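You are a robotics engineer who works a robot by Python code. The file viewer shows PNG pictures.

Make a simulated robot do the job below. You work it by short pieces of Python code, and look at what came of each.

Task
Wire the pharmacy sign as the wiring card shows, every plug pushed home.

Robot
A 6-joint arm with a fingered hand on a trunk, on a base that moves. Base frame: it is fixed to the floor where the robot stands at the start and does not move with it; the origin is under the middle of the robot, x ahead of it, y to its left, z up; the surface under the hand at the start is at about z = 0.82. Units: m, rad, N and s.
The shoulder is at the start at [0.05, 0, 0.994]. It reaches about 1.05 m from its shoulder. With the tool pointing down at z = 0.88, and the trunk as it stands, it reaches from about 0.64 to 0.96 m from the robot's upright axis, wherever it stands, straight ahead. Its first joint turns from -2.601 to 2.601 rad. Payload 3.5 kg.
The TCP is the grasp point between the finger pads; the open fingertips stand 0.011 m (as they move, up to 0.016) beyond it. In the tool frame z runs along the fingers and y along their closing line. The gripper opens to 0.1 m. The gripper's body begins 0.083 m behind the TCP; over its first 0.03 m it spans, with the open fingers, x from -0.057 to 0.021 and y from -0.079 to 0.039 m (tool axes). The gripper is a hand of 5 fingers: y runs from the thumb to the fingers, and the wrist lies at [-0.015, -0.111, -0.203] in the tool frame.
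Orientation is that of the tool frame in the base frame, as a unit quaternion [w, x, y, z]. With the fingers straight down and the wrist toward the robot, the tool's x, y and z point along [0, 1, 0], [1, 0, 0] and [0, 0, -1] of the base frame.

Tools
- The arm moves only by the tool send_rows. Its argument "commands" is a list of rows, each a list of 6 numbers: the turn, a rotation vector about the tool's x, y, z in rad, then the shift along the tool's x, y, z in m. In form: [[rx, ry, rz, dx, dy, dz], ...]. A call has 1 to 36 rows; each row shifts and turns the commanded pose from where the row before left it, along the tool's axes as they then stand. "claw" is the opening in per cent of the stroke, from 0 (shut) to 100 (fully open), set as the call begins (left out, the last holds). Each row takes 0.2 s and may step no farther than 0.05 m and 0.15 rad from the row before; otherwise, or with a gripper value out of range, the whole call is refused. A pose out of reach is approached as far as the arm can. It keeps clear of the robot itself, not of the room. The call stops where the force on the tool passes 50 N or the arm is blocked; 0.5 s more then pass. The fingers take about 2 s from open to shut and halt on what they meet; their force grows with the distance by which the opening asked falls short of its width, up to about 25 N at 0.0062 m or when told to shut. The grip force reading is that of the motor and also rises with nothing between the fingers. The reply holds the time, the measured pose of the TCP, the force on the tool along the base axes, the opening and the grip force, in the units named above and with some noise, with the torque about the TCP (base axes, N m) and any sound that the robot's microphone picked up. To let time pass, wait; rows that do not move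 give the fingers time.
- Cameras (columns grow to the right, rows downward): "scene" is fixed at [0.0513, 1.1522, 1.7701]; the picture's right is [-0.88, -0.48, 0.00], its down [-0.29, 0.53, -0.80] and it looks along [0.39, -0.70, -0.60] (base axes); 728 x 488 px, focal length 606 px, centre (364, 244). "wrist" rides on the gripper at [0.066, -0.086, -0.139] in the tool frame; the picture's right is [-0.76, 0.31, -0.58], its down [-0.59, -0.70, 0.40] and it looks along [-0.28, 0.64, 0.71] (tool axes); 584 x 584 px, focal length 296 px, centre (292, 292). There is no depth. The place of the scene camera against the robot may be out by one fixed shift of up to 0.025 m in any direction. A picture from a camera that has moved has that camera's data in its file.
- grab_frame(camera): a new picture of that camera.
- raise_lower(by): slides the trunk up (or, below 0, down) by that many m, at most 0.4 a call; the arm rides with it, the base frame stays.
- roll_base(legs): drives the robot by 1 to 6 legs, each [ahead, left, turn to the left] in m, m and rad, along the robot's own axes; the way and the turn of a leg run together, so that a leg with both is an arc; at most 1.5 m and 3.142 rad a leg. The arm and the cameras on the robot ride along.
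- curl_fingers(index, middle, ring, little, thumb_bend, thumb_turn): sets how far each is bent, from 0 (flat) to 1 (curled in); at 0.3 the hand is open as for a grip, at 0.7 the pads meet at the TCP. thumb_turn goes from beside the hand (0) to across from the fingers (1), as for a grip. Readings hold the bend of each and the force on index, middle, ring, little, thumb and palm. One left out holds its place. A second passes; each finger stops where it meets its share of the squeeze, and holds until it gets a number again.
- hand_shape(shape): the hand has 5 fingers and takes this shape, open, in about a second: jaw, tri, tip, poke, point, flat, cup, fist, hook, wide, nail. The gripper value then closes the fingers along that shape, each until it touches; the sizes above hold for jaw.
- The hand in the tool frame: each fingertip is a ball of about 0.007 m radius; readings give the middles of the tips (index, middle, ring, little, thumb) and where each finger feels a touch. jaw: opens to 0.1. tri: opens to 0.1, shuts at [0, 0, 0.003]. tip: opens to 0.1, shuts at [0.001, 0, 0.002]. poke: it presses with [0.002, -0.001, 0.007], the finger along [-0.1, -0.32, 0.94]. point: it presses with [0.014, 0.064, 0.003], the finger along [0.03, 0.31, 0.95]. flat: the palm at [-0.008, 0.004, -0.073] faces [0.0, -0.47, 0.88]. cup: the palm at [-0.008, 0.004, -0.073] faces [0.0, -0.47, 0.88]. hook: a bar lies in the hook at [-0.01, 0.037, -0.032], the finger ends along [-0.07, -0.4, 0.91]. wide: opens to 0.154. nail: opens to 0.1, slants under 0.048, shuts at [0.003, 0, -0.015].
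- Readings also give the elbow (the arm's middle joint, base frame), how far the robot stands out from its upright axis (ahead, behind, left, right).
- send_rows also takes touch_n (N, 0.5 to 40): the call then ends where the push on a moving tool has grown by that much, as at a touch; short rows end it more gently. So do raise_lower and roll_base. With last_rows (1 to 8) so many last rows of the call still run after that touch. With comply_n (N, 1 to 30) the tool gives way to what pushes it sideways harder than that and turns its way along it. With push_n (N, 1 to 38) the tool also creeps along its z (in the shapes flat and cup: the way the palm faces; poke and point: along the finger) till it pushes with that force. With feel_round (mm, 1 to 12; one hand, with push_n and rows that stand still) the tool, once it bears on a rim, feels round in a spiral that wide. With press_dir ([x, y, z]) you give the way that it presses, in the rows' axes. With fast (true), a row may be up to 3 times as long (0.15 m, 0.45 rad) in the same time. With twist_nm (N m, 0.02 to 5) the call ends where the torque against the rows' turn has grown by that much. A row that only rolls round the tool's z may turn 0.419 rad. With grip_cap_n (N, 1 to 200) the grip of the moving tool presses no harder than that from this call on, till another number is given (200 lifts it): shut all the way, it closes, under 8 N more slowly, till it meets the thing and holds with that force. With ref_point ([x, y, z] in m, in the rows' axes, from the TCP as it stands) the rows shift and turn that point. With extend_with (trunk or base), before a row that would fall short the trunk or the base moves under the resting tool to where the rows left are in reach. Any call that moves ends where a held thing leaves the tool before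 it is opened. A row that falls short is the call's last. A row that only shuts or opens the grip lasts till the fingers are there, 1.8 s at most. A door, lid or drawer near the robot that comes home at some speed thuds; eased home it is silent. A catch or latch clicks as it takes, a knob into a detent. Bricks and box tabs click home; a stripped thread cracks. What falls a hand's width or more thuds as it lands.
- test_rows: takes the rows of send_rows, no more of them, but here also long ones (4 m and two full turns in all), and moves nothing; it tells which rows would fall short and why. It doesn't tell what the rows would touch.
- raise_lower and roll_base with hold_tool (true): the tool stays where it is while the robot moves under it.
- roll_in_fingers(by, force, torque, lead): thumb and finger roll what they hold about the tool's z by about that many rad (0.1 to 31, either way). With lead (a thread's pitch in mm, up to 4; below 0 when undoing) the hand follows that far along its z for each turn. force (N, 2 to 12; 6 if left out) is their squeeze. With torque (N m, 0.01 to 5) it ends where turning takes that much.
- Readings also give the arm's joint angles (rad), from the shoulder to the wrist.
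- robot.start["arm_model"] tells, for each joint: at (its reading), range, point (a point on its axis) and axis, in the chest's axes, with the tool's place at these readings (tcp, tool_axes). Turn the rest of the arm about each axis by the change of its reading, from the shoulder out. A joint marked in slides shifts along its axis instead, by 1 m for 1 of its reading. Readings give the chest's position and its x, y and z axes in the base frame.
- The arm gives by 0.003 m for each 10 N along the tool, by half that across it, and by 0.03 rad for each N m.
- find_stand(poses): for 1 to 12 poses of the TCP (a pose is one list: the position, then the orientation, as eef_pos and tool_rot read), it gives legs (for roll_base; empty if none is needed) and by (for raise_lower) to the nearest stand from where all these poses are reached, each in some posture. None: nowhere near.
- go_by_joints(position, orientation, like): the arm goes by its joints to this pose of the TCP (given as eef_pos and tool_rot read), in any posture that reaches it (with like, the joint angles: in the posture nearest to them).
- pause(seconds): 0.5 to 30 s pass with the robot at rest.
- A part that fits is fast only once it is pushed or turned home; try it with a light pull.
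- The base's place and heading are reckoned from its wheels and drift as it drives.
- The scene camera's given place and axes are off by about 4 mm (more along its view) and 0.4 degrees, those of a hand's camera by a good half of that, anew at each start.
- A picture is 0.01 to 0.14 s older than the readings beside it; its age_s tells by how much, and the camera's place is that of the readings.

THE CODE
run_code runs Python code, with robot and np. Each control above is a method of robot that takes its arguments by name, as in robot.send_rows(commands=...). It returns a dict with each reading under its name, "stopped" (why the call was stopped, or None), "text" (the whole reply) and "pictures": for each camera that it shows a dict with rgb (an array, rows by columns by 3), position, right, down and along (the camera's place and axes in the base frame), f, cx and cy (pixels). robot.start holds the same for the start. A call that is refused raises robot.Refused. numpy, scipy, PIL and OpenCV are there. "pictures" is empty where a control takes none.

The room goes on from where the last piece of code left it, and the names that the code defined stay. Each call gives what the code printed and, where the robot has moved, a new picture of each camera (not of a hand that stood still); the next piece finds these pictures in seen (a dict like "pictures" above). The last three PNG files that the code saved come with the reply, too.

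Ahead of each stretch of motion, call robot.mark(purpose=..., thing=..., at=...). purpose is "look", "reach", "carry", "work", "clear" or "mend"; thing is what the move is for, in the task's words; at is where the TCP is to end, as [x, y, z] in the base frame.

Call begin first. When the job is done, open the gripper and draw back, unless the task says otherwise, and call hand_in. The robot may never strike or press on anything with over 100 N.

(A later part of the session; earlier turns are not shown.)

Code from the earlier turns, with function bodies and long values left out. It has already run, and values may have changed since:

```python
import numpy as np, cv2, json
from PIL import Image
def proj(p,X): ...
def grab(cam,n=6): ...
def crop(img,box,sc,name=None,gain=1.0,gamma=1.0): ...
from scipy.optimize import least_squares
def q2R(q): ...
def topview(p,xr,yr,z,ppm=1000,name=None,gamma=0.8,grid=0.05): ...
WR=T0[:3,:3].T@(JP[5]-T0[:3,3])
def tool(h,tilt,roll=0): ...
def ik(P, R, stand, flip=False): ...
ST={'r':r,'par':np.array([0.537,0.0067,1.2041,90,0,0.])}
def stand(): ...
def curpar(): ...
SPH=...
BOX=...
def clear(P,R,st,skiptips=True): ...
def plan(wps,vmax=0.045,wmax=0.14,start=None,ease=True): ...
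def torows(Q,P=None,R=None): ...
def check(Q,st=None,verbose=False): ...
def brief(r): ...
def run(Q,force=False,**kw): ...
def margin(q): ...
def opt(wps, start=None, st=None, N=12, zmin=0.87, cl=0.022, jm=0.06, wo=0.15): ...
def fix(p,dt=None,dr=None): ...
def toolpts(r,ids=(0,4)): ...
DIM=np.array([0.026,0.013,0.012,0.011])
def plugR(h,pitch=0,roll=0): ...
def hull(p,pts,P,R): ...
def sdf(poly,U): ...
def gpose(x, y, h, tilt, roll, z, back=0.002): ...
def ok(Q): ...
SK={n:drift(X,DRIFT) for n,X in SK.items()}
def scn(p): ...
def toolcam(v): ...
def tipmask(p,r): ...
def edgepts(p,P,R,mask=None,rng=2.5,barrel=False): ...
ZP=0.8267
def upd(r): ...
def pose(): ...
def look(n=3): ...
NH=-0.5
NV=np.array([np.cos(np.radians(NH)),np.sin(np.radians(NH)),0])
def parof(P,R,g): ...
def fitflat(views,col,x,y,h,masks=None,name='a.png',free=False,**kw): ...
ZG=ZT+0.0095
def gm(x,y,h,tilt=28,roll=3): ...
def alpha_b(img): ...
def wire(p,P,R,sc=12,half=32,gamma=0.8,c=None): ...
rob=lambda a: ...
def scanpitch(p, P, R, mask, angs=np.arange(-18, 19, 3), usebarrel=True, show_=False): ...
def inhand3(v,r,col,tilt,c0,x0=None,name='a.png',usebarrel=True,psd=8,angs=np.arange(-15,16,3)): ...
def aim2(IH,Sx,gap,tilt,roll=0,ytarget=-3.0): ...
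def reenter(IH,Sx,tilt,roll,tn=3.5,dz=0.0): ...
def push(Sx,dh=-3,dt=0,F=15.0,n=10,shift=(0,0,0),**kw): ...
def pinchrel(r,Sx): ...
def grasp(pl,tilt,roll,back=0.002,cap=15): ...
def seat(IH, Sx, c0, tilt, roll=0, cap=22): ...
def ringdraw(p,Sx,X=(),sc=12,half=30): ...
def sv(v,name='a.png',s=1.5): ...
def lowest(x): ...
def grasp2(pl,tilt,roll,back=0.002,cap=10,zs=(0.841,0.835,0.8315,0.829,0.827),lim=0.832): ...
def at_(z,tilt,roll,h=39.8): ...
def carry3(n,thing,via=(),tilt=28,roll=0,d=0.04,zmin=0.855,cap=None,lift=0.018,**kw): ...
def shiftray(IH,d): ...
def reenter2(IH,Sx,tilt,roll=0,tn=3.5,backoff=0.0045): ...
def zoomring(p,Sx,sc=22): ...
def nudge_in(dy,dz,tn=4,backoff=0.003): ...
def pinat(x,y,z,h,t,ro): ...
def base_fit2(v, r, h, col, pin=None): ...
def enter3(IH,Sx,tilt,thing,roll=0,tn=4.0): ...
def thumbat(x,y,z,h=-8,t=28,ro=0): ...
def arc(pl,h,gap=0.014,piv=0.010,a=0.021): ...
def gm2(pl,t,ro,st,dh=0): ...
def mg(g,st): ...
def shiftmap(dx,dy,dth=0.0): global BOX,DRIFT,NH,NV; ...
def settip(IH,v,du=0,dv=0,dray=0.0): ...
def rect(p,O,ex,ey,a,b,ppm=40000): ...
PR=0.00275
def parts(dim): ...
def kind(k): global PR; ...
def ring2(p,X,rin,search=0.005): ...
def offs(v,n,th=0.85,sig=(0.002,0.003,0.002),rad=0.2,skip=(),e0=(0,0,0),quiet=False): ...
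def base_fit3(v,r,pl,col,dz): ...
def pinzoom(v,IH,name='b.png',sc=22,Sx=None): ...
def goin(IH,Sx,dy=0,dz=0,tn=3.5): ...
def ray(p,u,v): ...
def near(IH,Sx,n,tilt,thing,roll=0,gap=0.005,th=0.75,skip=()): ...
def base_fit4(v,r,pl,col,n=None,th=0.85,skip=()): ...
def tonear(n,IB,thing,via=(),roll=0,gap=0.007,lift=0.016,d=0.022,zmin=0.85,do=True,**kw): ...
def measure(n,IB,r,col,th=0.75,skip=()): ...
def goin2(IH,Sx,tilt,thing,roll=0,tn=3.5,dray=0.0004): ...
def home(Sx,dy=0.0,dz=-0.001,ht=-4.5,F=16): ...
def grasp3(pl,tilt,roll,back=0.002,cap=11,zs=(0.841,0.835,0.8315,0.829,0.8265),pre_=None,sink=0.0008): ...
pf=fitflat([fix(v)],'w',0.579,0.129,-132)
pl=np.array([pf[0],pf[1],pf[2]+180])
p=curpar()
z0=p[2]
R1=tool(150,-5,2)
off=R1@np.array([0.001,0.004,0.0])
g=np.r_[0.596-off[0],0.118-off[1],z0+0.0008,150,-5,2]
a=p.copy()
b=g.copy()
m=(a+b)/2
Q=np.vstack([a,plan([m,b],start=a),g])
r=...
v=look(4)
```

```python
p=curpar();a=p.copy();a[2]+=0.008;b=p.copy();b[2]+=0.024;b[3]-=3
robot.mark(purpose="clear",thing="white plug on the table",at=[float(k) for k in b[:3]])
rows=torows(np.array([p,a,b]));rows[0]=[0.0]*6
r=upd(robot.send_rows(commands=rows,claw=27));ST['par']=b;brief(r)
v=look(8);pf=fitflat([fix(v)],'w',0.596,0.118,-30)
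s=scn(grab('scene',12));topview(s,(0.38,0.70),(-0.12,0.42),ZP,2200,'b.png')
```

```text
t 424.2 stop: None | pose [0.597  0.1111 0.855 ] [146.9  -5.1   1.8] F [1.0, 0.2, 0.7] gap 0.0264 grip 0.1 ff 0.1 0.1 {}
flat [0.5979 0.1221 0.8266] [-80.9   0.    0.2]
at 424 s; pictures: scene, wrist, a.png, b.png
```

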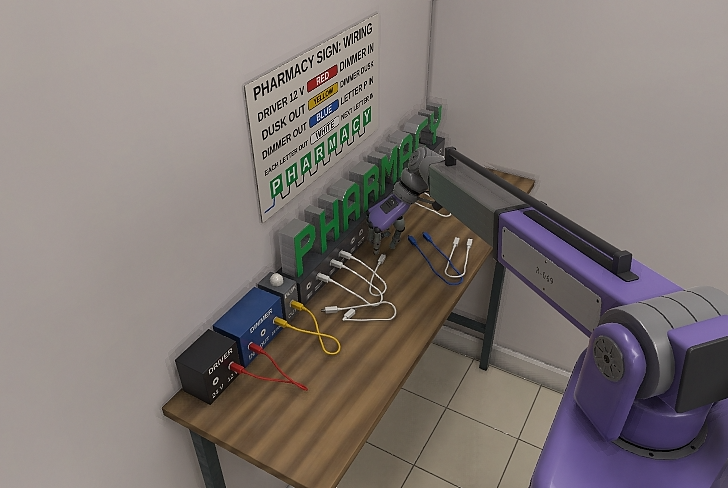

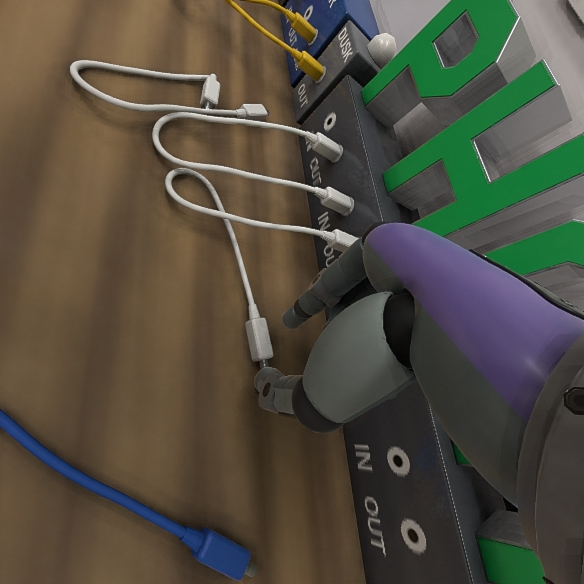

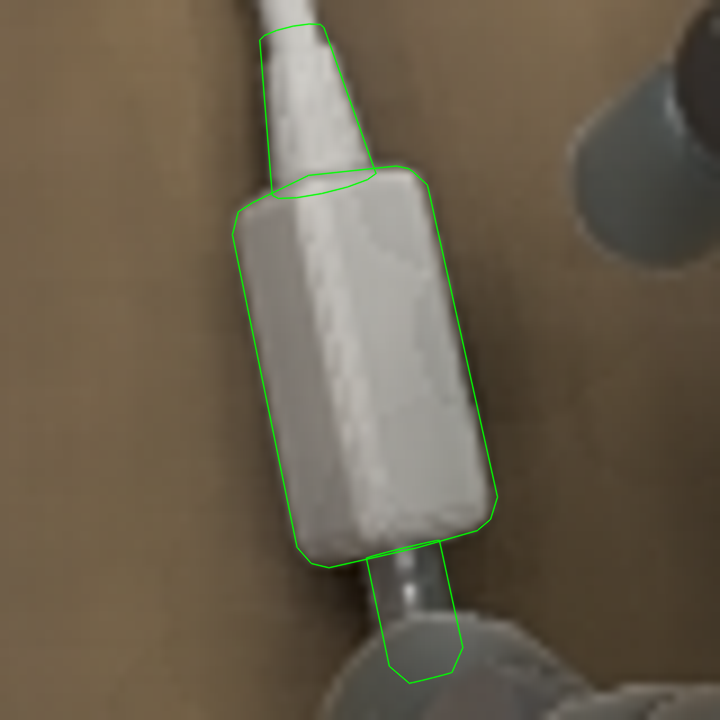

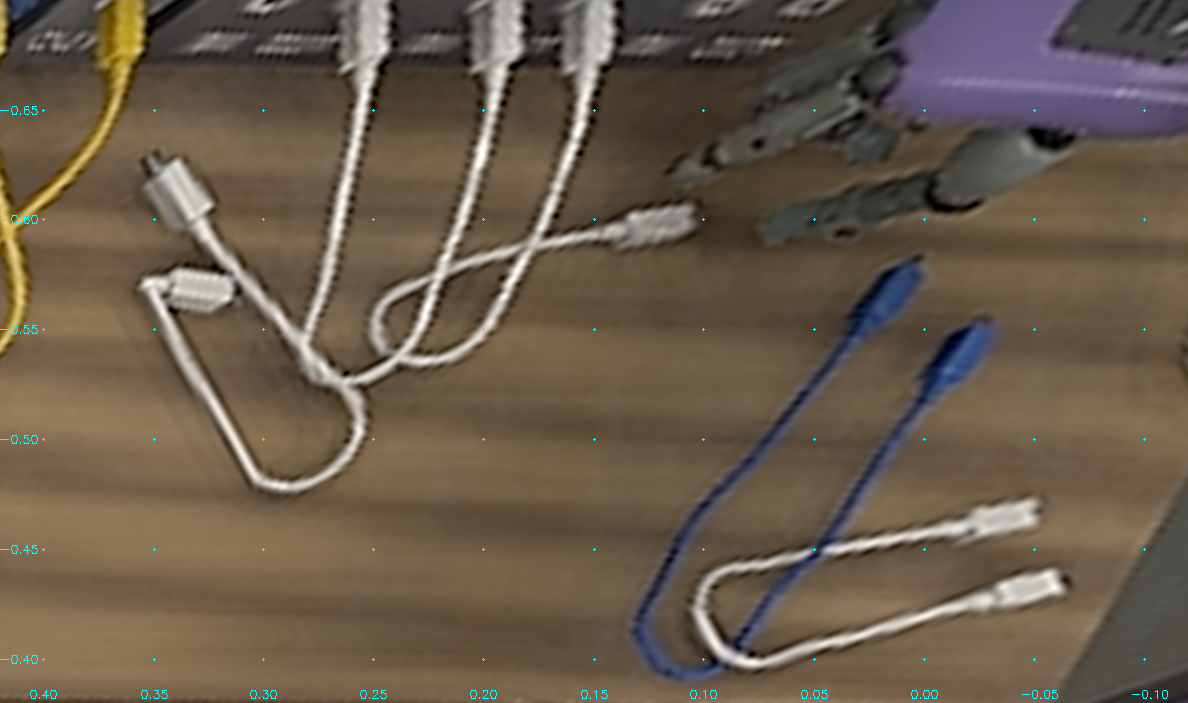

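```python
print(SPH,WR,BOX)
for tilt in (10,20,28,38,48):
  for roll in (-8,0,8):
    print('tilt',tilt,'roll',roll,[ (h,gm(0.598,0.122,h,tilt,roll)) for h in (-81,-72,-63,-54)])
```

```text
[((0, 0.014, 0.002), 0.007), ((0, -0.014, 0.003), 0.007), ((0.008, 0.03, -0.03), 0.011), ((0.012, 0.02, -0.07), 0.013), ((-0.013, 0.025, -0.032), 0.01), ((-0.03, 0.022, -0.034), 0.01), ((-0.048, 0.015, -0.044), 0.01), ((-0.024, -0.015, -0.035), 0.008), ((0, -0.03, -0.035), 0.011), ((0, -0.035, -0.08), 0.02), ((-0.017, -0.02, -0.1), 0.04), ((-0.015, -0.07, -0.15), 0.042), ((0.066, -0.086, -0.139), 0.02), ((np.float64(-0.015046839999999999), np.float64(-0.11124065000000001), np.float64(-0.20294403000000003)), 0.052), ((0.0695, -0.095, -0.149), 0.016)] [-0.015  -0.1112 -0.2029] [((np.float64(0.3797), np.float64(-0.4422), np.float64(0.79)), (np.float64(0.7547), np.float64(0.7178), np.float64(0.821)), 'table'), ((np.float64(0.6717000000000001), np.float64(-0.4322), np.float64(0.82)), (np.float64(0.7547), np.float64(0.3628), np.float64(0.898)), 'base'), ((np.float64(0.6847000000000001), np.float64(-0.42219999999999996), np.float64(0.82)), (np.float64(0.7347), np.float64(0.3528), np.float64(1.008)), 'letters'), ((np.float64(0.6747000000000001), np.float64(0.3678), np.float64(0.82)), (np.float64(0.7547), np.float64(0.6678000000000001), np.float64(0.92)), 'boxes'), ((np.float64(0.6897), np.float64(0.3728), np.float64(0.82)), (np.float64(0.7297), np.float64(0.41280000000000006), np.float64(0.945)), 'dome'), ((np.float64(0.7497), np.float64(-0.9922), np.float64(0.0)), (np.float64(0.9997), np.float64(2.0078), np.float64(3.0)), 'back'), ((np.float64(-1.0003), np.float64(-0.9922), np.float64(0.0)), (np.float64(0.9997), np.float64(-0.4472), np.float64(3.0)), 'side')]
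tilt 10 roll -8 [(-81, '-0.12 -0.10/3 c-0.047'), (-72, '-0.03 -0.00/3 c-0.047'), (-63, ' 0.08  0.10/3 c-0.047'), (-54, ' 0.19  0.21/3 c-0.045')]
tilt 10 roll 0 [(-81, ' 0.01  0.03/3 c-0.030'), (-72, ' 0.09  0.11/3 c-0.030'), (-63, ' 0.18  0.21/3 c-0.028'), (-54, ' 0.28  0.30/3 c-0.026')]
tilt 10 roll 8 [(-81, ' 0.14  0.16/3 c-0.014'), (-72, ' 0.21  0.23/3 c-0.009'), (-63, ' 0.29  0.31/3 c-0.009'), (-54, ' 0.36  0.38/3 c-0.008')]
tilt 20 roll -8 [(-81, '-0.04 -0.02/3 c-0.059'), (-72, ' 0.07  0.10/3 c-0.059'), (-63, ' 0.19  0.22/3 c-0.048'), (-54, ' 0.31  0.34/3 c-0.027')]
tilt 20 roll 0 [(-81, ' 0.08  0.11/3 c-0.042'), (-72, ' 0.19  0.21/3 c-0.040'), (-63, ' 0.29  0.32/3 c-0.024'), (-54, ' 0.40  0.43/3 c-0.010')]
tilt 20 roll 8 [(-81, ' 0.21  0.23/3 c-0.023'), (-72, ' 0.30  0.33/3 c-0.011'), (-63, ' 0.40  0.42/3 c0.004'), (-54, ' 0.49  0.51/3 c0.008')]
tilt 28 roll -8 [(-81, ' 0.01  0.04/3 c-0.072'), (-72, ' 0.14  0.16/3 c-0.059'), (-63, ' 0.27  0.29/3 c-0.035'), (-54, ' 0.40  0.43/3 c-0.014')]
tilt 28 roll 0 [(-81, ' 0.13  0.15/3 c-0.055'), (-72, ' 0.25  0.27/3 c-0.037'), (-63, ' 0.37  0.39/3 c-0.014'), (-54, ' 0.48  0.50/6 c0.003')]
tilt 28 roll 8 [(-81, ' 0.13  0.15/6 c-0.031'), (-72, ' 0.25  0.27/6 c-0.012'), (-63, ' 0.37  0.38/6 c0.009'), (-54, ' 0.49  0.51/6 c0.014')]
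tilt 38 roll -8 [(-81, ' 0.06  0.08/3 c-0.074'), (-72, ' 0.18  0.20/6 c-0.048'), (-63, ' 0.25  0.27/6 c-0.019'), (-54, ' 0.32  0.34/6 c0.002')]
tilt 38 roll 0 [(-81, ' 0.04  0.05/6 c-0.054'), (-72, ' 0.13  0.15/6 c-0.028'), (-63, ' 0.21  0.24/6 c-0.001'), (-54, ' 0.30  0.33/6 c0.006')]
tilt 38 roll 8 [(-81, '-0.02 -0.00/6 c-0.032'), (-72, ' 0.08  0.10/6 c-0.007'), (-63, ' 0.19  0.21/6 c0.004'), (-54, ' 0.29  0.32/6 c0.004')]
tilt 48 roll -8 [(-81, '-0.03 -0.01/6 c-0.067'), (-72, ' 0.03  0.06/6 c-0.037'), (-63, ' 0.09  0.11/6 c-0.005'), (-54, ' 0.14  0.16/6 c-0.004')]
tilt 48 roll 0 [(-81, '-0.10 -0.08/6 c-0.050'), (-72, '-0.03 -0.01/6 c-0.021'), (-63, ' 0.04  0.06/6 c-0.006'), (-54, ' 0.10  0.13/6 c-0.006')]
tilt 48 roll 8 [(-81, '-0.11 -0.13/6 c-0.032'), (-72, '-0.09 -0.07/6 c-0.007'), (-63, '-0.01  0.02/6 c-0.007'), (-54, ' 0.08  0.10/6 c-0.007')]
at 424 s; pictures: none, as the robot has not moved
```

```python
SA=SK['Ain']
for tilt in (-25,-30,-35,-40,-45):
    out=[]
    for h in (170,180):
        g=gpose(SA[0]-0.0135,SA[1],h,tilt,2,SA[2]+0.003,back=0);q=ik(g[:3],tool(*g[3:]),stand());out.append((h,np.round(margin(q),2),clear(g[:3],tool(*g[3:]),stand())))
    print(tilt,gm(0.598,0.122,99,tilt,2),out)
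```

```text
-25  0.61  0.64/1 c0.024 [(170, array([0.2, 3. ]), (-0.01, 'letters', 6)), (180, array([0.09, 3.  ]), (-0.0086, 'letters', 6))]
-30  0.60  0.63/1 c0.022 [(170, array([0.27, 3.  ]), (-0.0056, 'letters', 6)), (180, array([0.15, 3.  ]), (-0.003, 'letters', 6))]
-35  0.58  0.61/1 c0.020 [(170, array([0.32, 3.  ]), (0.0001, 'letters', 6)), (180, array([0.2, 3. ]), (0.0027, 'letters', 6))]
-40  0.56  0.59/1 c0.017 [(170, array([0.38, 3.  ]), (0.0058, 'letters', 6)), (180, array([0.24, 3.  ]), (0.0085, 'letters', 6))]
-45  0.53  0.56/1 c0.015 [(170, array([0.28, 6.  ]), (0.0107, 'base', 5)), (180, array([0.19, 6.  ]), (0.0134, 'base', 5))]
at 424 s; pictures: none, as the robot has not moved
```

```python
pl=np.array([pf[0],pf[1],pf[2]+180]);g=gpose(*pl,-42,2,0.846,-0.002);m=(curpar()+g)/2;m[2]=0.857
Q=plan([m,g]);robot.mark(purpose="reach",thing="white lead's second plug (for A IN)",at=[float(k) for k in gpose(*pl,-42,2,ZG,-0.002)[:3]])
if check(Q) and ok(Q): r=run(Q)
v=look(8);dz=offs(v,'Ain',skip=('Hout','Hin','Pout'));pf2=fitflat([fix(v)],'w',*pf)
```

```text
rows 9 margin 0.351 joint 3 row 0 clear (0.0235, 'base', 6) row 0 max joint step 0.28
rows 9 margin 0.351 joint 3 row 0 clear (0.0235, 'base', 6) row 0 max joint step 0.28
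t 426.4 stop: None | pose [0.5954 0.1288 0.8507] [ 99.2 -42.1   2.1] F [0.2, -0.5, 0.1] gap 0.025 grip 0.0 ff 0.1 0.1 {}
no rings
flat [0.5975 0.1242 0.8265] [-79.7  -0.1  -0. ]
at 426 s; pictures: scene, wrist, a.png
```

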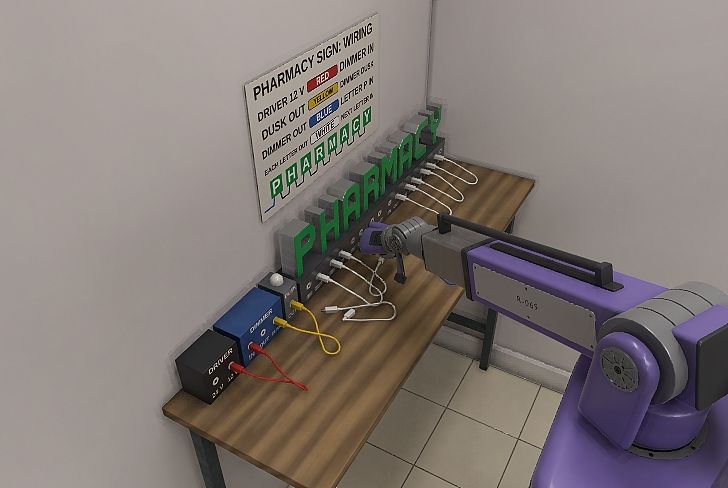

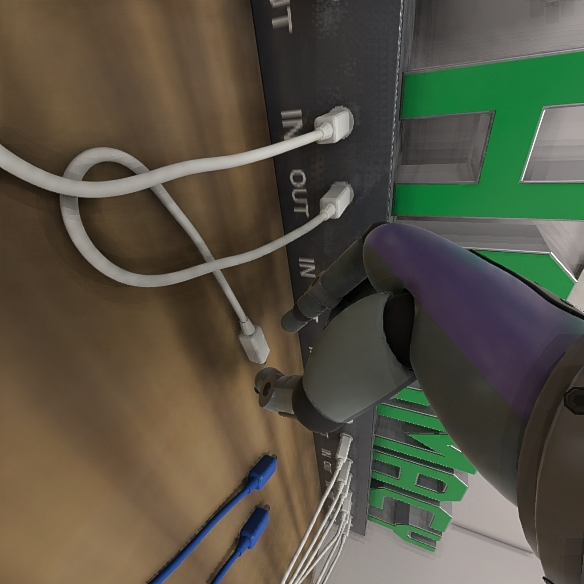

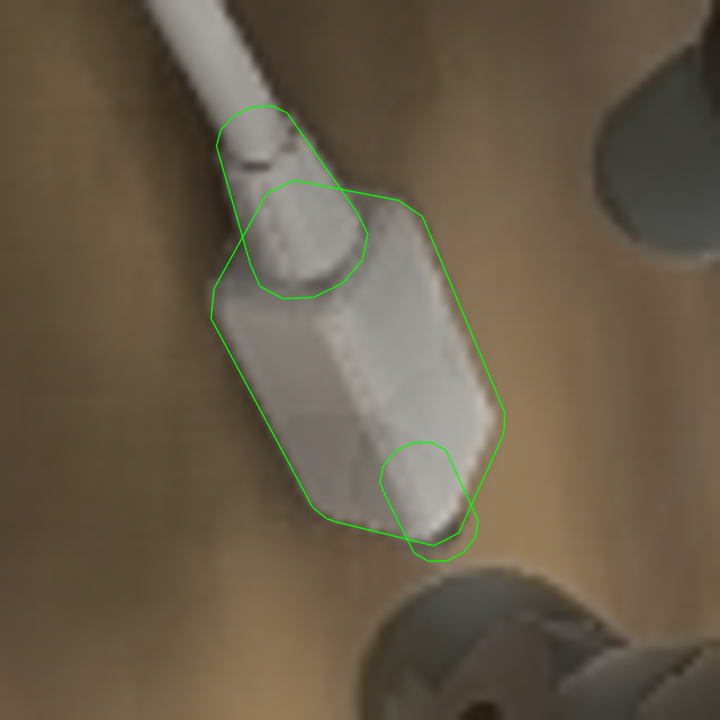

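```python
pl=np.array([0.5977,0.1232,99.8])
r,vg=grasp3(pl,-42,2,back=-0.002,cap=11,sink=0.0003);v=look(8);crop(v['rgb'],(215,285,335,395),8,name='a.png',gamma=0.8);print(toolpts(r))
```

```text
rows 5 margin 0.539 joint 1 row 4 clear (0.0129, 'table', 2) row 4 max joint step 0.01
t 428.3 stop: stopped in row 5: the force on the tool changed by as much as was asked; the commanded pose now lies on the row's line, as far along as the tool got | pose [0.5954 0.1272 0.8312] [ 99.8 -41.9   1.9] F [0.3, -0.6, 1.0] gap 0.0249 grip 0.2 ff 0.0 0.7 {}
tips [0.8276 0.8287]
t 430.6 stop: None | pose [0.5955 0.1271 0.8312] [ 99.8 -42.    1.7] F [-0.8, -0.7, 1.4] gap 0.0172 grip 5.1 ff 3.6 2.9 {}
[[0.0012, 0.0119, 0.0039], None, None, None, [-0.0011, -0.0018, 0.0015]] [0.0013, 0.0161, 0.0032] [0.0003, -0.0079, 0.0019]
[[0.6115 0.1287 0.8275]
 [0.5879 0.1247 0.8298]]
at 431 s; pictures: scene, wrist, a.png
```

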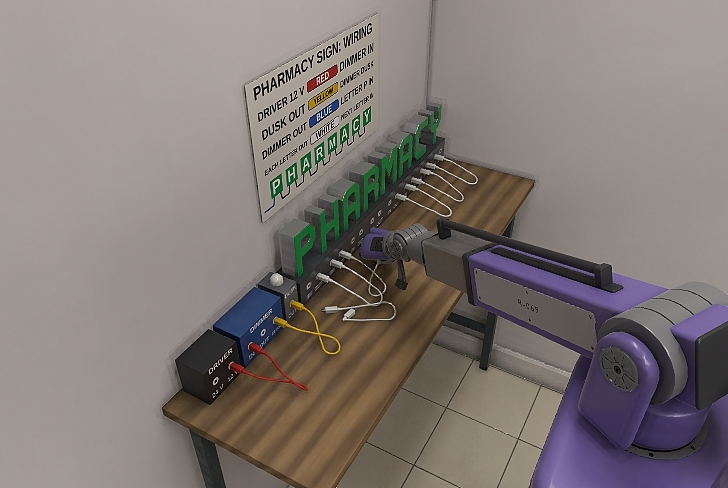

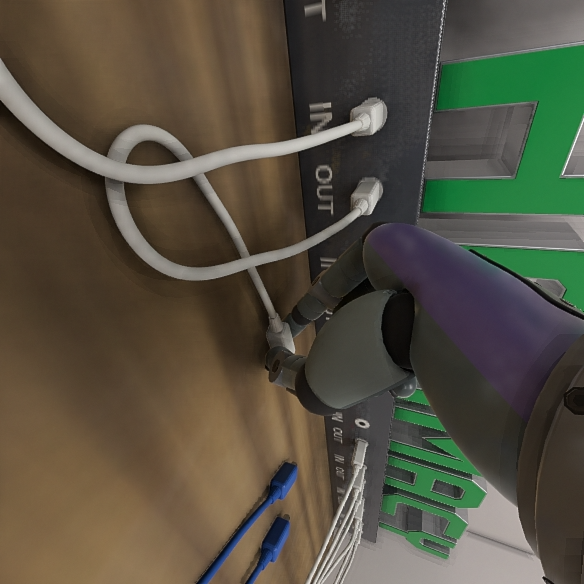

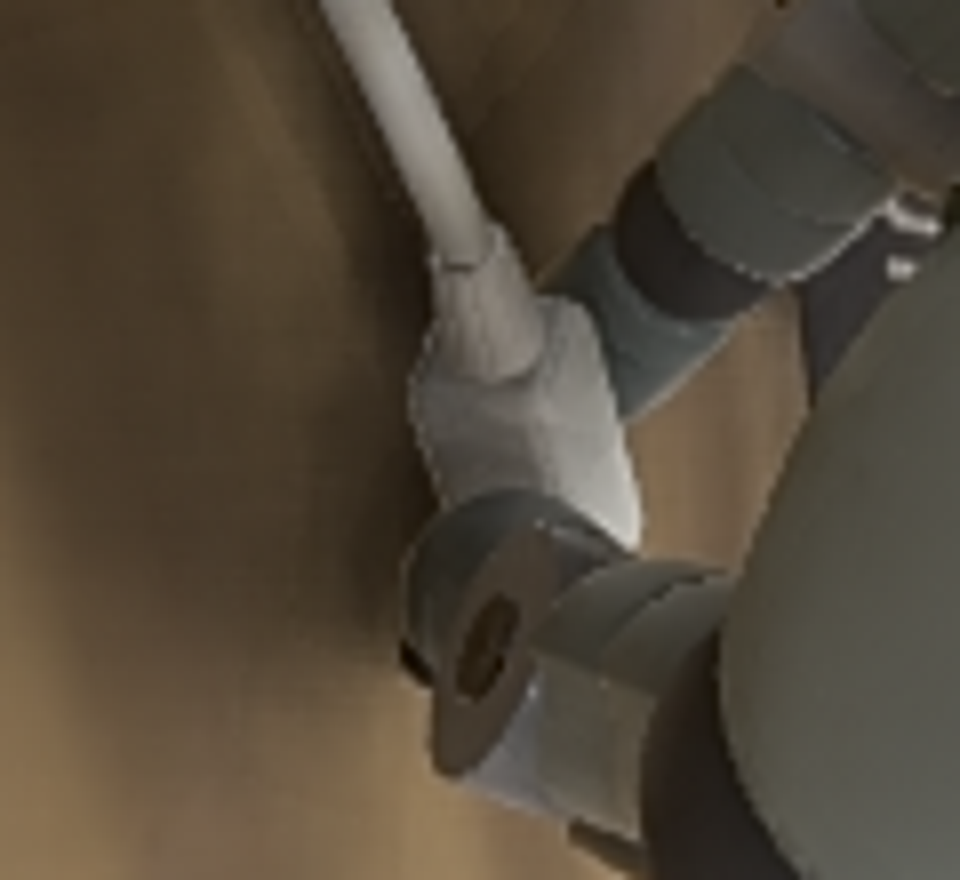

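```python
r=upd(robot.pause(seconds=0.5));brief(r);print(r['touch'],r['fingertips'][0],r['fingertips'][4]);v=look(16);VREV=v;RREV=r
```

```text
t 431.1 stop: None | pose [0.5954 0.1271 0.8312] [ 99.8 -42.    1.7] F [0.9, -0.7, 0.8] gap 0.0172 grip 5.0 ff 3.8 2.9 {'mean force': [0.12, 0.04, 0.71]}
[[0.0012, 0.0129, 0.0039], None, None, None, [0.0007, -0.0015, 0.0022]] [0.0013, 0.0161, 0.0032] [0.0003, -0.0079, 0.0019]
at 431 s; pictures: scene, wrist
```

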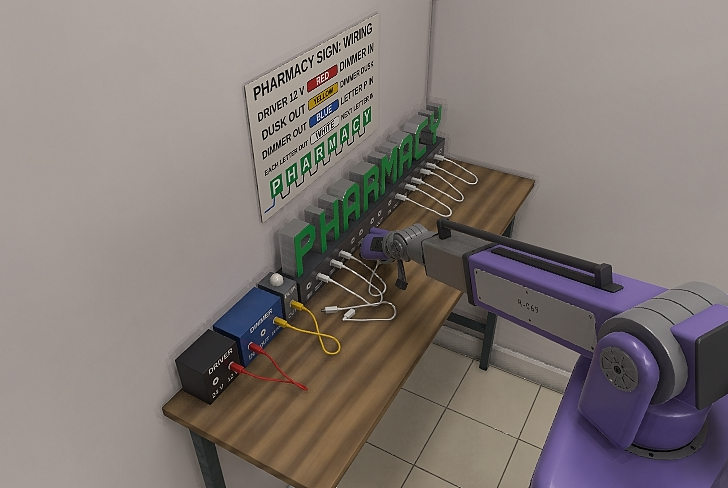

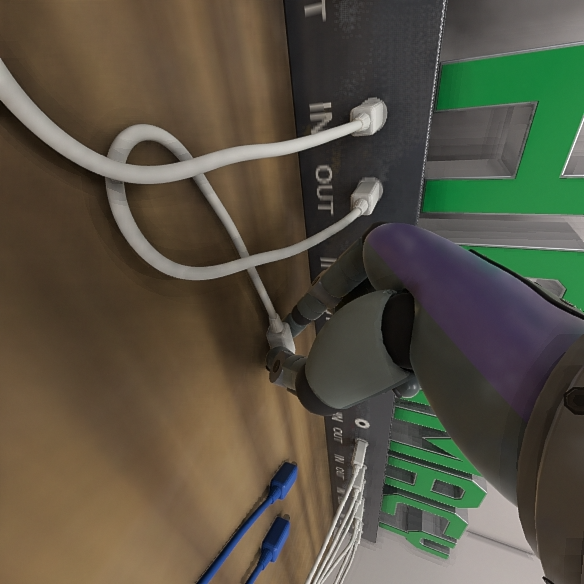

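```python
def revfit(v,r,x0,tilt=-42,psd=1.5,ysd=8,zc=None,name='a.png',sc=14):
    # x = centre (tool frame), yaw/pitch/roll against the level reversed frame
    p=toolcam(v);mask=tipmask(p,r);mask[300:345,262:296]=False
    B=tool(0,tilt).T;RR=lambda a:B@plugR(180+a[0],a[1],a[2]);x=np.array(x0,float);b=parts(DIM)[0]
    ym=(r['fingertips'][0][1]+r['fingertips'][4][1])/2+0.0009;Pt,Rt=np.array(r['eef_pos']),q2R(r['tool_rot'])
    for rng in (2.5,1.8,1.4):
        E=edgepts(p,x[:3],RR(x[3:]),mask,rng)
        f=lambda y:np.r_[sdf(hull(p,b,y[:3],RR(y[3:])),E)/0.6,(y[1]-ym)/0.0006,(y[3]-x0[3])/ysd,(y[4]-x0[4])/psd,(y[5]-x0[5])/10,(y[:3]-x0[:3])/0.003,0 if zc is None else ((Pt+Rt@y[:3])[2]-zc)/0.0006]
        o=least_squares(f,x,x_scale=[0.001]*3+[3]*3,loss='soft_l1',max_nfev=30);x=o.x
    R=RR(x[3:]);tp=x[:3]+R[:,0]*(DIM[0]/2+DIM[3]);print('c',np.round(x[:3]*1000,1),'ypr',np.round(x[3:],1),'tip',np.round(tp*1000,1),len(E),'world z',round((Pt+Rt@x[:3])[2],4))
    im=wire(p,x[:3],R,sc=sc,half=28).copy();c=proj(p,x[:3]).astype(int)-28
    for e in E: cv2.circle(im,tuple(int(k) for k in (e-c)*sc),2,(255,0,0),-1)
    Image.fromarray(im).save(name);return dict(x=x,R=R,tip=tp,tilt=tilt)
Pt,Rt=pose();c0=Rt.T@(np.array([0.5995,0.1235,ZP])-Pt);print(c0)
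IR=revfit(v,r,np.r_[c0,0,0,0],zc=ZP+0.0003)
```

```text
[0.0004 0.0035 0.0046]
c [1.2 4.8 5.6] ypr [-3.3  0.3 -3.5] tip [-16.2   3.5  21.1] 54 world z 0.8261
at 431 s; pictures: a.png
```

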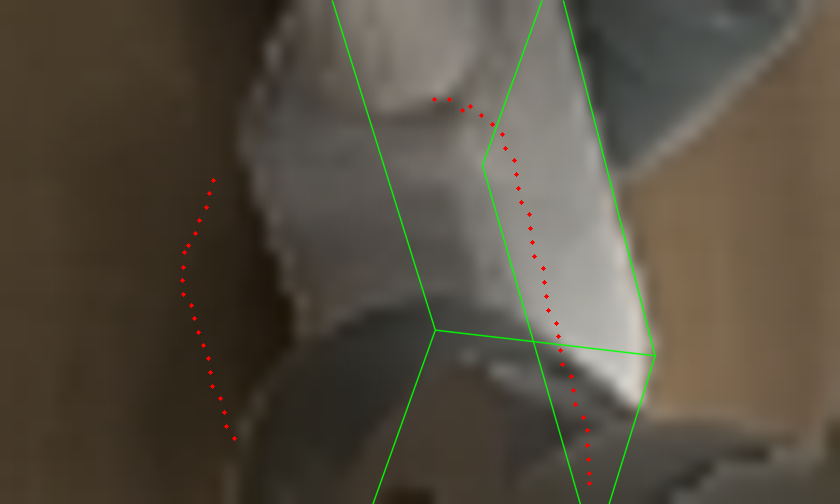

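```python
def wire2(v,I,sc=16,half=30,name='a.png',Sx=None,E=None):
    p=toolcam(v);P,R=I['x'][:3],I['R'];c=np.array([281,340]);box=(c[0]-half,c[1]-half,c[0]+half,c[1]+half);a=np.array(crop(p['rgb'],box,sc,gamma=0.7,gain=1.2)).copy()
    px=lambda u:tuple(np.round((np.array(u)-box[:2])*sc*16).astype(int).tolist());L,W,H=DIM[:3]/2-0.0005
    V=[(a_*L,b_*W,c_*H) for a_ in(-1,1) for b_ in(-1,1) for c_ in(-1,1)]
    for i in range(8):
        for j in range(i):
            if sum(np.array(V[i])!=np.array(V[j]))==1: cv2.line(a,px(proj(p,P+R@V[i])),px(proj(p,P+R@V[j])),(0,255,0),1,cv2.LINE_AA,4)
    th=np.linspace(0,2*np.pi,30)
    for xx,rad in ((-DIM[0]/2,0.004),(-DIM[0]/2-0.0095,0.0029),(DIM[0]/2+DIM[3],PR)):
        for t in th: cv2.circle(a,px(proj(p,P+R@[xx,rad*np.cos(t),rad*np.sin(t)])),16,(255,255,0),-1,cv2.LINE_AA,4)
    if Sx is not None:
        for t in th: cv2.circle(a,px(proj(fix(v),Sx+0.0033*np.array([0,np.cos(t),np.sin(t)]))),16,(255,0,255),-1,cv2.LINE_AA,4)
    if name: Image.fromarray(a).save(name)
    return a
_=wire2(v,IR)
```

```text
at 431 s; pictures: a.png
```

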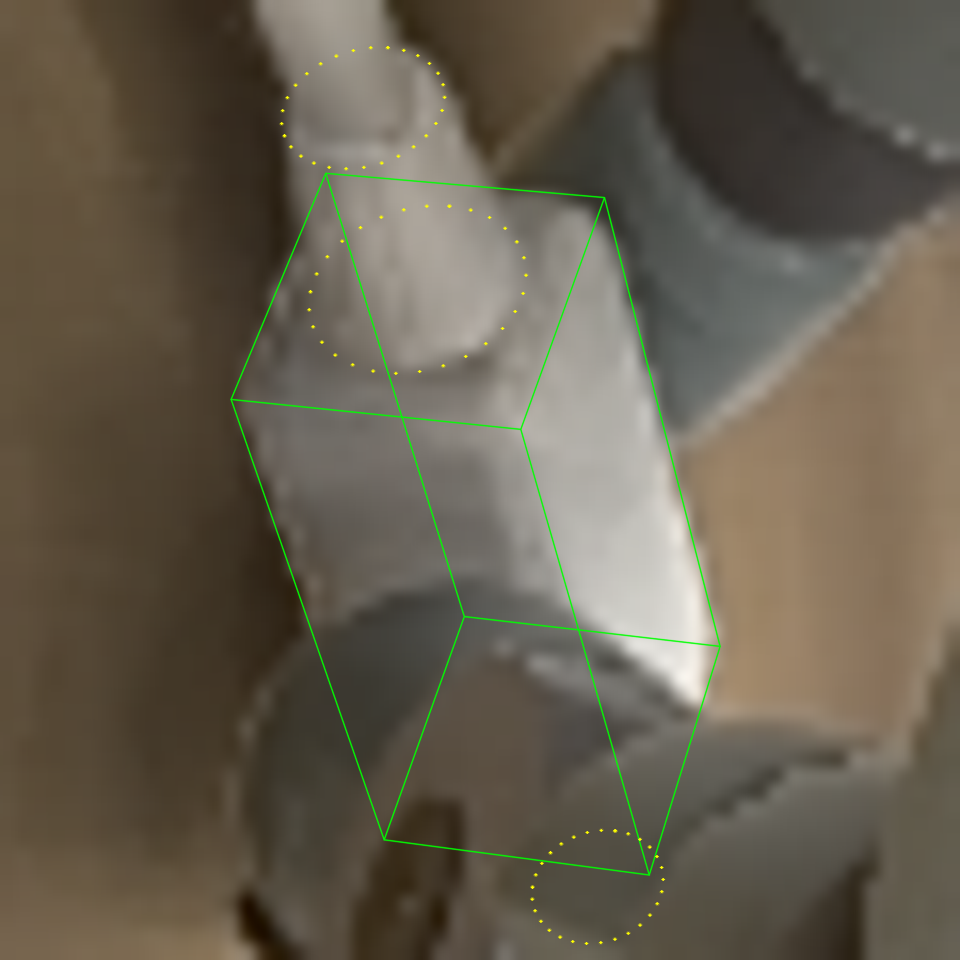

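```python
def aimrev(I,Sx,gap,roll=0,k=0.85):
    Rp=tool(0,I['tilt']).T@plugR(180+I['x'][3]*k,I['x'][4]*k,0);R=plugR(NH,0,roll)@Rp.T
    return parof(Sx-NV*gap-R@I['tip'],R,[180,I['tilt'],0])
g=aimrev(IR,SK['Ain'],0.009);print(g);b=g-np.r_[NV*0.014,0,0,0];p=curpar();a=p.copy();a[2]+=0.014
Q=np.vstack([a,opt([b],start=a,zmin=0.845,cl=0.012),g-np.r_[NV*0.005,0,0,0],g-np.r_[NV*0.001,0,0,0],g]);print(np.round(Q,3))
if check(Q[1:]) and ok(Q):
    robot.mark(purpose="carry",thing="white plug to A IN",at=[float(k) for k in g[:3]]);r=run(Q,force=True);print(r.get('touch'),r['fingertips'][0],r['fingertips'][4])
v=look(16);e=offs(v,'Ain',th=0.75,skip=('Hout','Hin','Pout'),rad=0.16)
```

```text
[  0.6379   0.1303   0.8691 182.34   -41.7463  -0.0126]
[[  0.596   0.126   0.845  99.779 -42.074   1.753]
 [  0.597   0.126   0.846 104.366 -42.055   1.655]
 [  0.6     0.126   0.848 112.011 -42.025   1.491]
 [  0.603   0.127   0.85  119.656 -41.995   1.328]
 [  0.605   0.127   0.853 127.301 -41.965   1.164]
 [  0.608   0.128   0.855 134.945 -41.934   1.001]
 [  0.61    0.128   0.857 142.59  -41.904   0.838]
 [  0.613   0.129   0.86  150.234 -41.874   0.674]
 [  0.616   0.129   0.862 157.879 -41.843   0.511]
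 [  0.618   0.129   0.864 165.523 -41.813   0.347]
 [  0.621   0.13    0.866 173.167 -41.783   0.184]
 [  0.623   0.13    0.868 179.282 -41.758   0.053]
 [  0.624   0.13    0.869 182.34  -41.746  -0.013]
 [  0.633   0.13    0.869 182.34  -41.746  -0.013]
 [  0.637   0.13    0.869 182.34  -41.746  -0.013]
 [  0.638   0.13    0.869 182.34  -41.746  -0.013]]
rows 15 margin 0.202 joint 6 row 11 clear (0.0286, 'base', 5) row 14 max joint step 0.44
rows 16 margin 0.202 joint 6 row 12 clear (0.0285, 'table', 2) row 0 max joint step 0.44
t 434.8 stop: None | pose [0.6386 0.1309 0.8691] [182.5 -41.6  -0.4] F [-0.5, -0.1, 0.0] gap 0.0064 grip 5.0 ff 4.7 4.7 {}
[[0.001, 0.0105, 0.0034], None, None, None, [0.0004, -0.0023, 0.0027]] [0.0016, 0.0155, 0.0029] [0.0005, -0.0075, 0.0046]
Ain offset mm [ 0.4 -1.2  0.5] sd [1.8 0.6 0.7] {'Aout': 0.94} rms 0.23
at 435 s; pictures: scene, wrist
```

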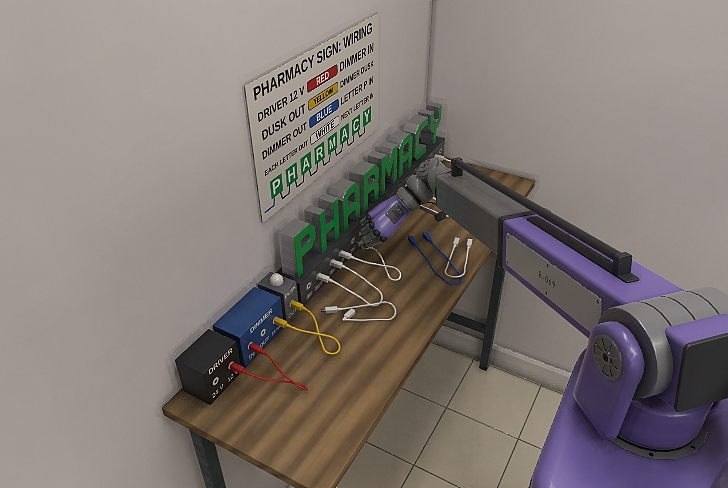

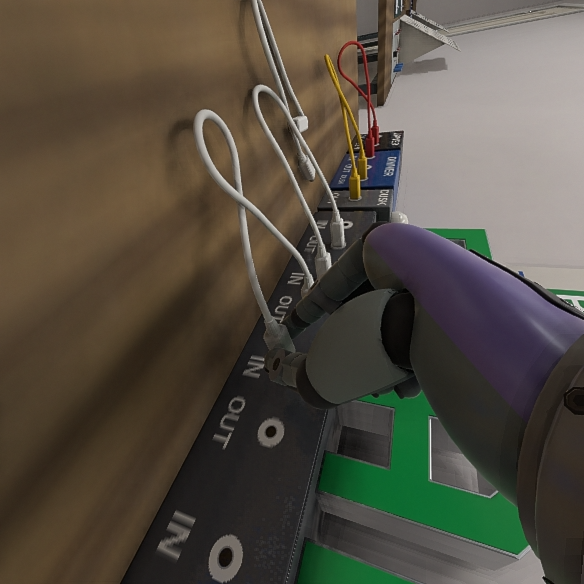

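```python
p=fix(v)
for k in ('Aout','Rin'): print(k,SK[k],proj(p,SK[k]),ring2(p,SK[k],0.0033)[:2])
IR2=revfit(v,r,IR['x'],psd=6,ysd=8,name=None) if False else None
import PIL
def revfit2(v,r,x0,psd=6,ysd=8,tilt=-42):
    p=toolcam(v);mask=tipmask(p,r);mask[300:345,262:296]=False
    B=tool(0,tilt).T;RR=lambda a:B@plugR(180+a[0],a[1],a[2]);x=np.array(x0,float);b=parts(DIM)[0]
    ym=(r['fingertips'][0][1]+r['fingertips'][4][1])/2+0.0007
    for rng in (3,2,1.4):
        E=edgepts(p,x[:3],RR(x[3:]),mask,rng)
        f=lambda y:np.r_[sdf(hull(p,b,y[:3],RR(y[3:])),E)/0.6,(y[1]-ym)/0.0005,(y[3]-x0[3])/ysd,(y[4]-x0[4])/psd,(y[5]-x0[5])/10,(y[:3]-x0[:3])/0.0012]
        o=least_squares(f,x,x_scale=[0.001]*3+[3]*3,loss='soft_l1',max_nfev=30);x=o.x
    R=RR(x[3:]);tp=x[:3]+R[:,0]*(DIM[0]/2+DIM[3]);print('c',np.round(x[:3]*1000,1),'ypr',np.round(x[3:],1),'tip',np.round(tp*1000,1),len(E))
    return dict(x=x,R=R,tip=tp,tilt=tilt)
IR2=revfit2(v,r,IR['x']);_=wire2(v,IR2,Sx=SK['Ain']+e);crop(v['rgb'],(251,310,311,370),16,name='b.png',gamma=0.7,gain=1.2);crop(v['rgb'],(180,400,320,584),5,name='c.png')
```

```text
Aout [0.6725 0.0948 0.8641] [270.633  429.4502] (array([270.9183, 431.9237]), 0.9361498951911926)
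Rin [0.672  0.0367 0.8641] [224.7474 555.4572] (None, 0)
c [1.2 4.8 7.2] ypr [ 1.8  2.7 -2.5] tip [-16.8   5.5  21.9] 48
at 435 s; pictures: a.png, b.png, c.png
```

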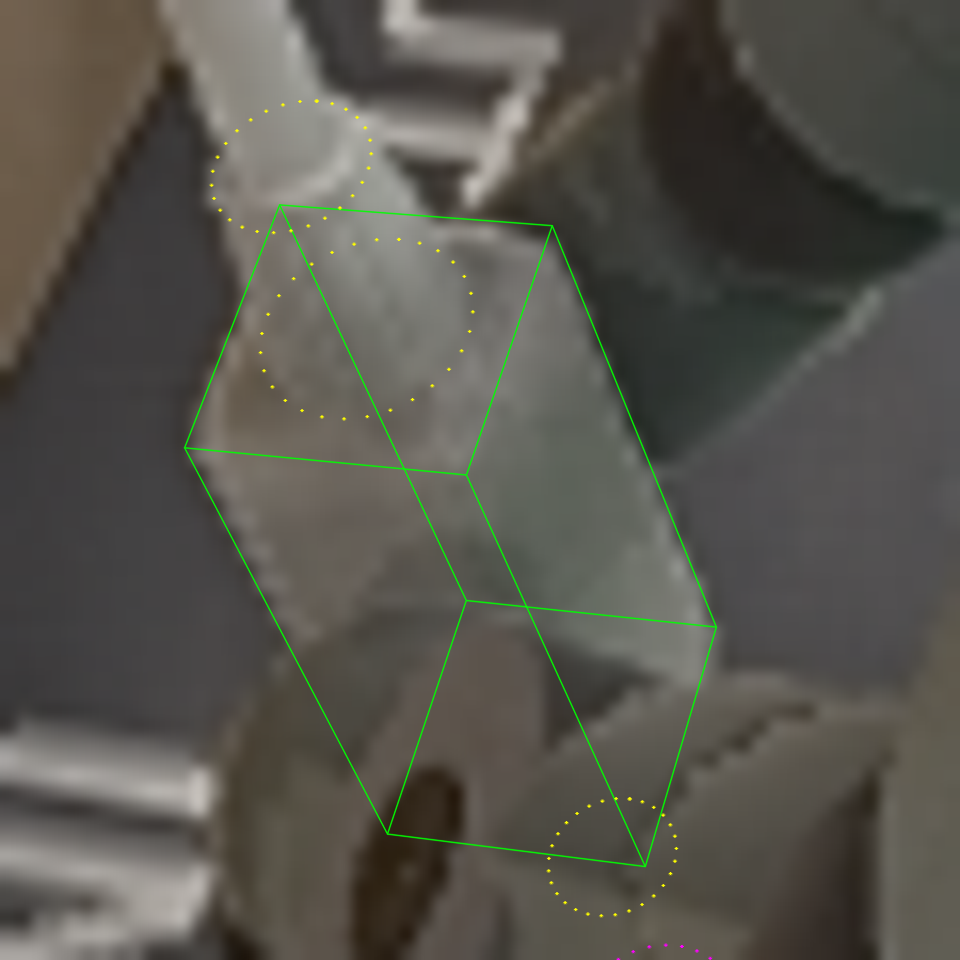

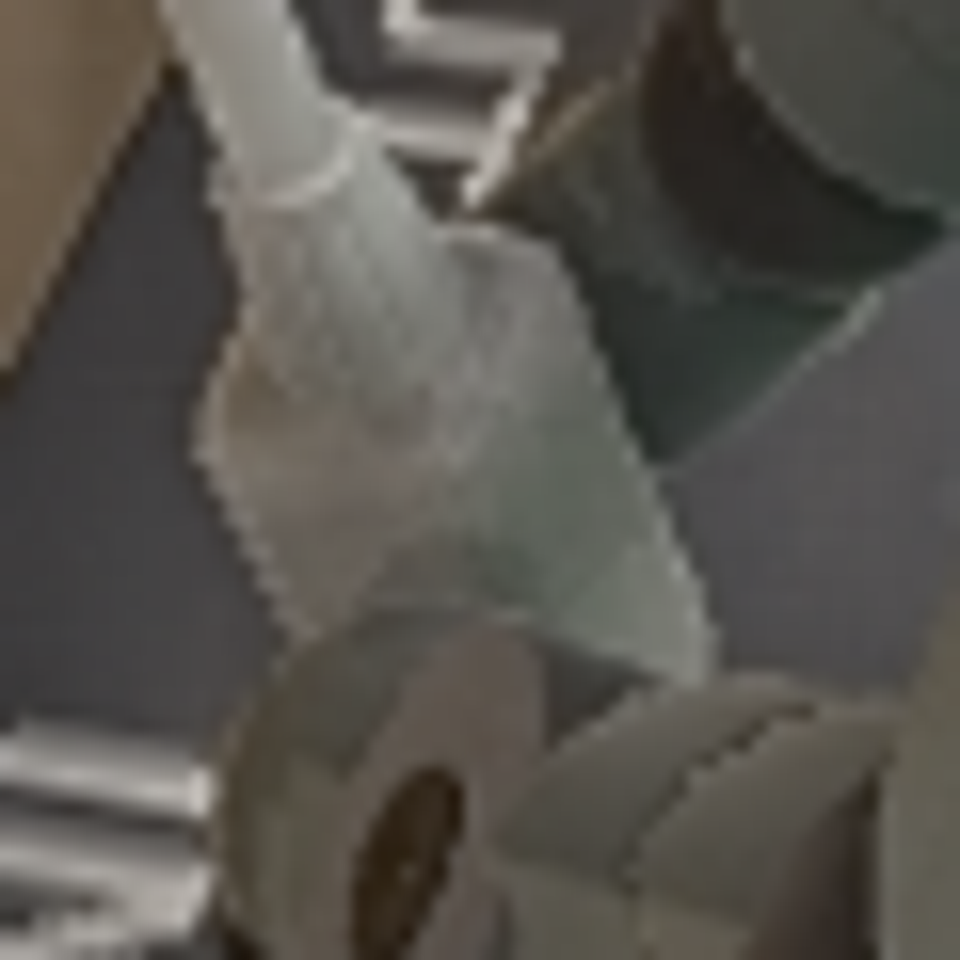

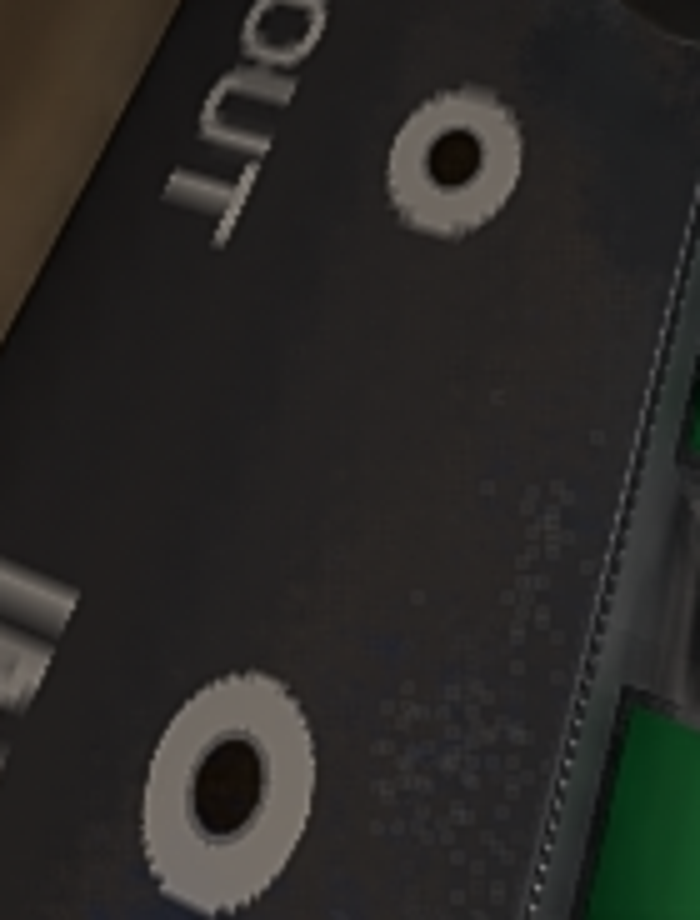

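```python
obs={'Aout':ring2(p,SK['Aout']+e,0.0033)[0],'Rin':ring2(p,SK['Rin']+e,0.0033,search=0.0015)[0]};print(obs)
if obs['Rin'] is None: obs['Rin']=np.array([225.6,557.4])
o=least_squares(lambda d:np.r_[np.concatenate([(proj(p,SK[k]+d)-u)/0.3 for k,u in obs.items()]),d/0.003],e,x_scale=0.001);e2=o.x;print(np.round(e2*1000,1),np.round(o.fun,1))
Sx=SK['Ain']+e2;Pt,Rt=pose();print('tip-socket',np.round((Pt+Rt@IR2['tip']-Sx)*1000,1))
print({k:np.round(SK[k],4) for k in ('Hin','Hout','Ain','Aout','Rin','Rout','Min')})
g=aimrev(IR2,Sx,0.0,k=0.6);print(g,curpar())
```

```text
{'Aout': array([270.9177, 431.9262]), 'Rin': None}
[ 2.3 -0.5 -0.2] [ 0.1 -0.1 -0.1  0.1  0.8 -0.2 -0.1]
tip-socket [-9.   2.1 -0.9]
{'Hin': array([0.6737, 0.2329, 0.8641]), 'Hout': array([0.6733, 0.1929, 0.8641]), 'Ain': array([0.6728, 0.1348, 0.8641]), 'Aout': array([0.6725, 0.0948, 0.8641]), 'Rin': array([0.672 , 0.0367, 0.8641]), 'Rout': array([ 0.6716, -0.0033,  0.8641]), 'Min': array([ 0.6711, -0.0614,  0.8641])}
[  0.648    0.1296   0.8697 178.4069 -40.4003   0.0305] [  0.6393   0.1297   0.8682 182.3917 -41.5324  -0.3864]
at 435 s; pictures: none, as the robot has not moved
```

```python
at=lambda d:g+np.r_[NV*d,0,0,0]
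robot.mark(purpose="work",thing="white plug into A IN",at=[float(k) for k in at(DIM[3])[:3]])
Q=np.vstack([plan([at(-0.006)],wmax=0.1,ease=False)]+[at(d) for d in (-0.002,0.001,0.0045,0.0085)])
P0=np.array(r['eef_pos']);r=run(Q,touch_n=3.5,force=True);v=look(12);Pt,Rt=pose();print('eef advance',np.round((np.array(r['eef_pos'])-P0)*1000,1),'tip-socket mm',np.round((Pt+Rt@IR2['tip']-Sx)*1000,1),r.get('heard'));print(r['touch'],r['fingertips'][0],r['fingertips'][4])
IR3=revfit2(v,r,IR2['x']);_=wire2(v,IR3,Sx=Sx)
s=scn(grab('scene',16));u=proj(s,Sx).astype(int);crop(s['rgb'],(u[0]-25,u[1]-20,u[0]+35,u[1]+25),16,name='b.png',gamma=0.7)
```

```text
rows 5 margin 0.237 joint 3 row 4 clear (0.0097, 'letters', 6) row 4 max joint step 0.00
t 437.0 stop: stopped in row 5: the force on the tool changed by as much as was asked; the commanded pose now lies on the row's line, as far along as the tool got | pose [0.6495 0.1315 0.8699] [178.5 -40.3   0.1] F [2.0, 0.3, 0.2] gap 0.0135 grip 8.1 ff 6.9 6.9 {}
eef advance [10.9  0.6  0.8] tip-socket mm [ 2.4  0.3 -2. ] None
[[0.0009, 0.0112, 0.0025], None, None, None, [0.0001, -0.0011, 0.0026]] [0.0016, 0.0155, 0.0029] [-0.0002, -0.0069, 0.0027]
c [0.7 5.2 7.1] ypr [-2.1  6.  -3.1] tip [-18.2   4.3  20.8] 51
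at 437 s; pictures: scene, wrist, a.png, b.png
```

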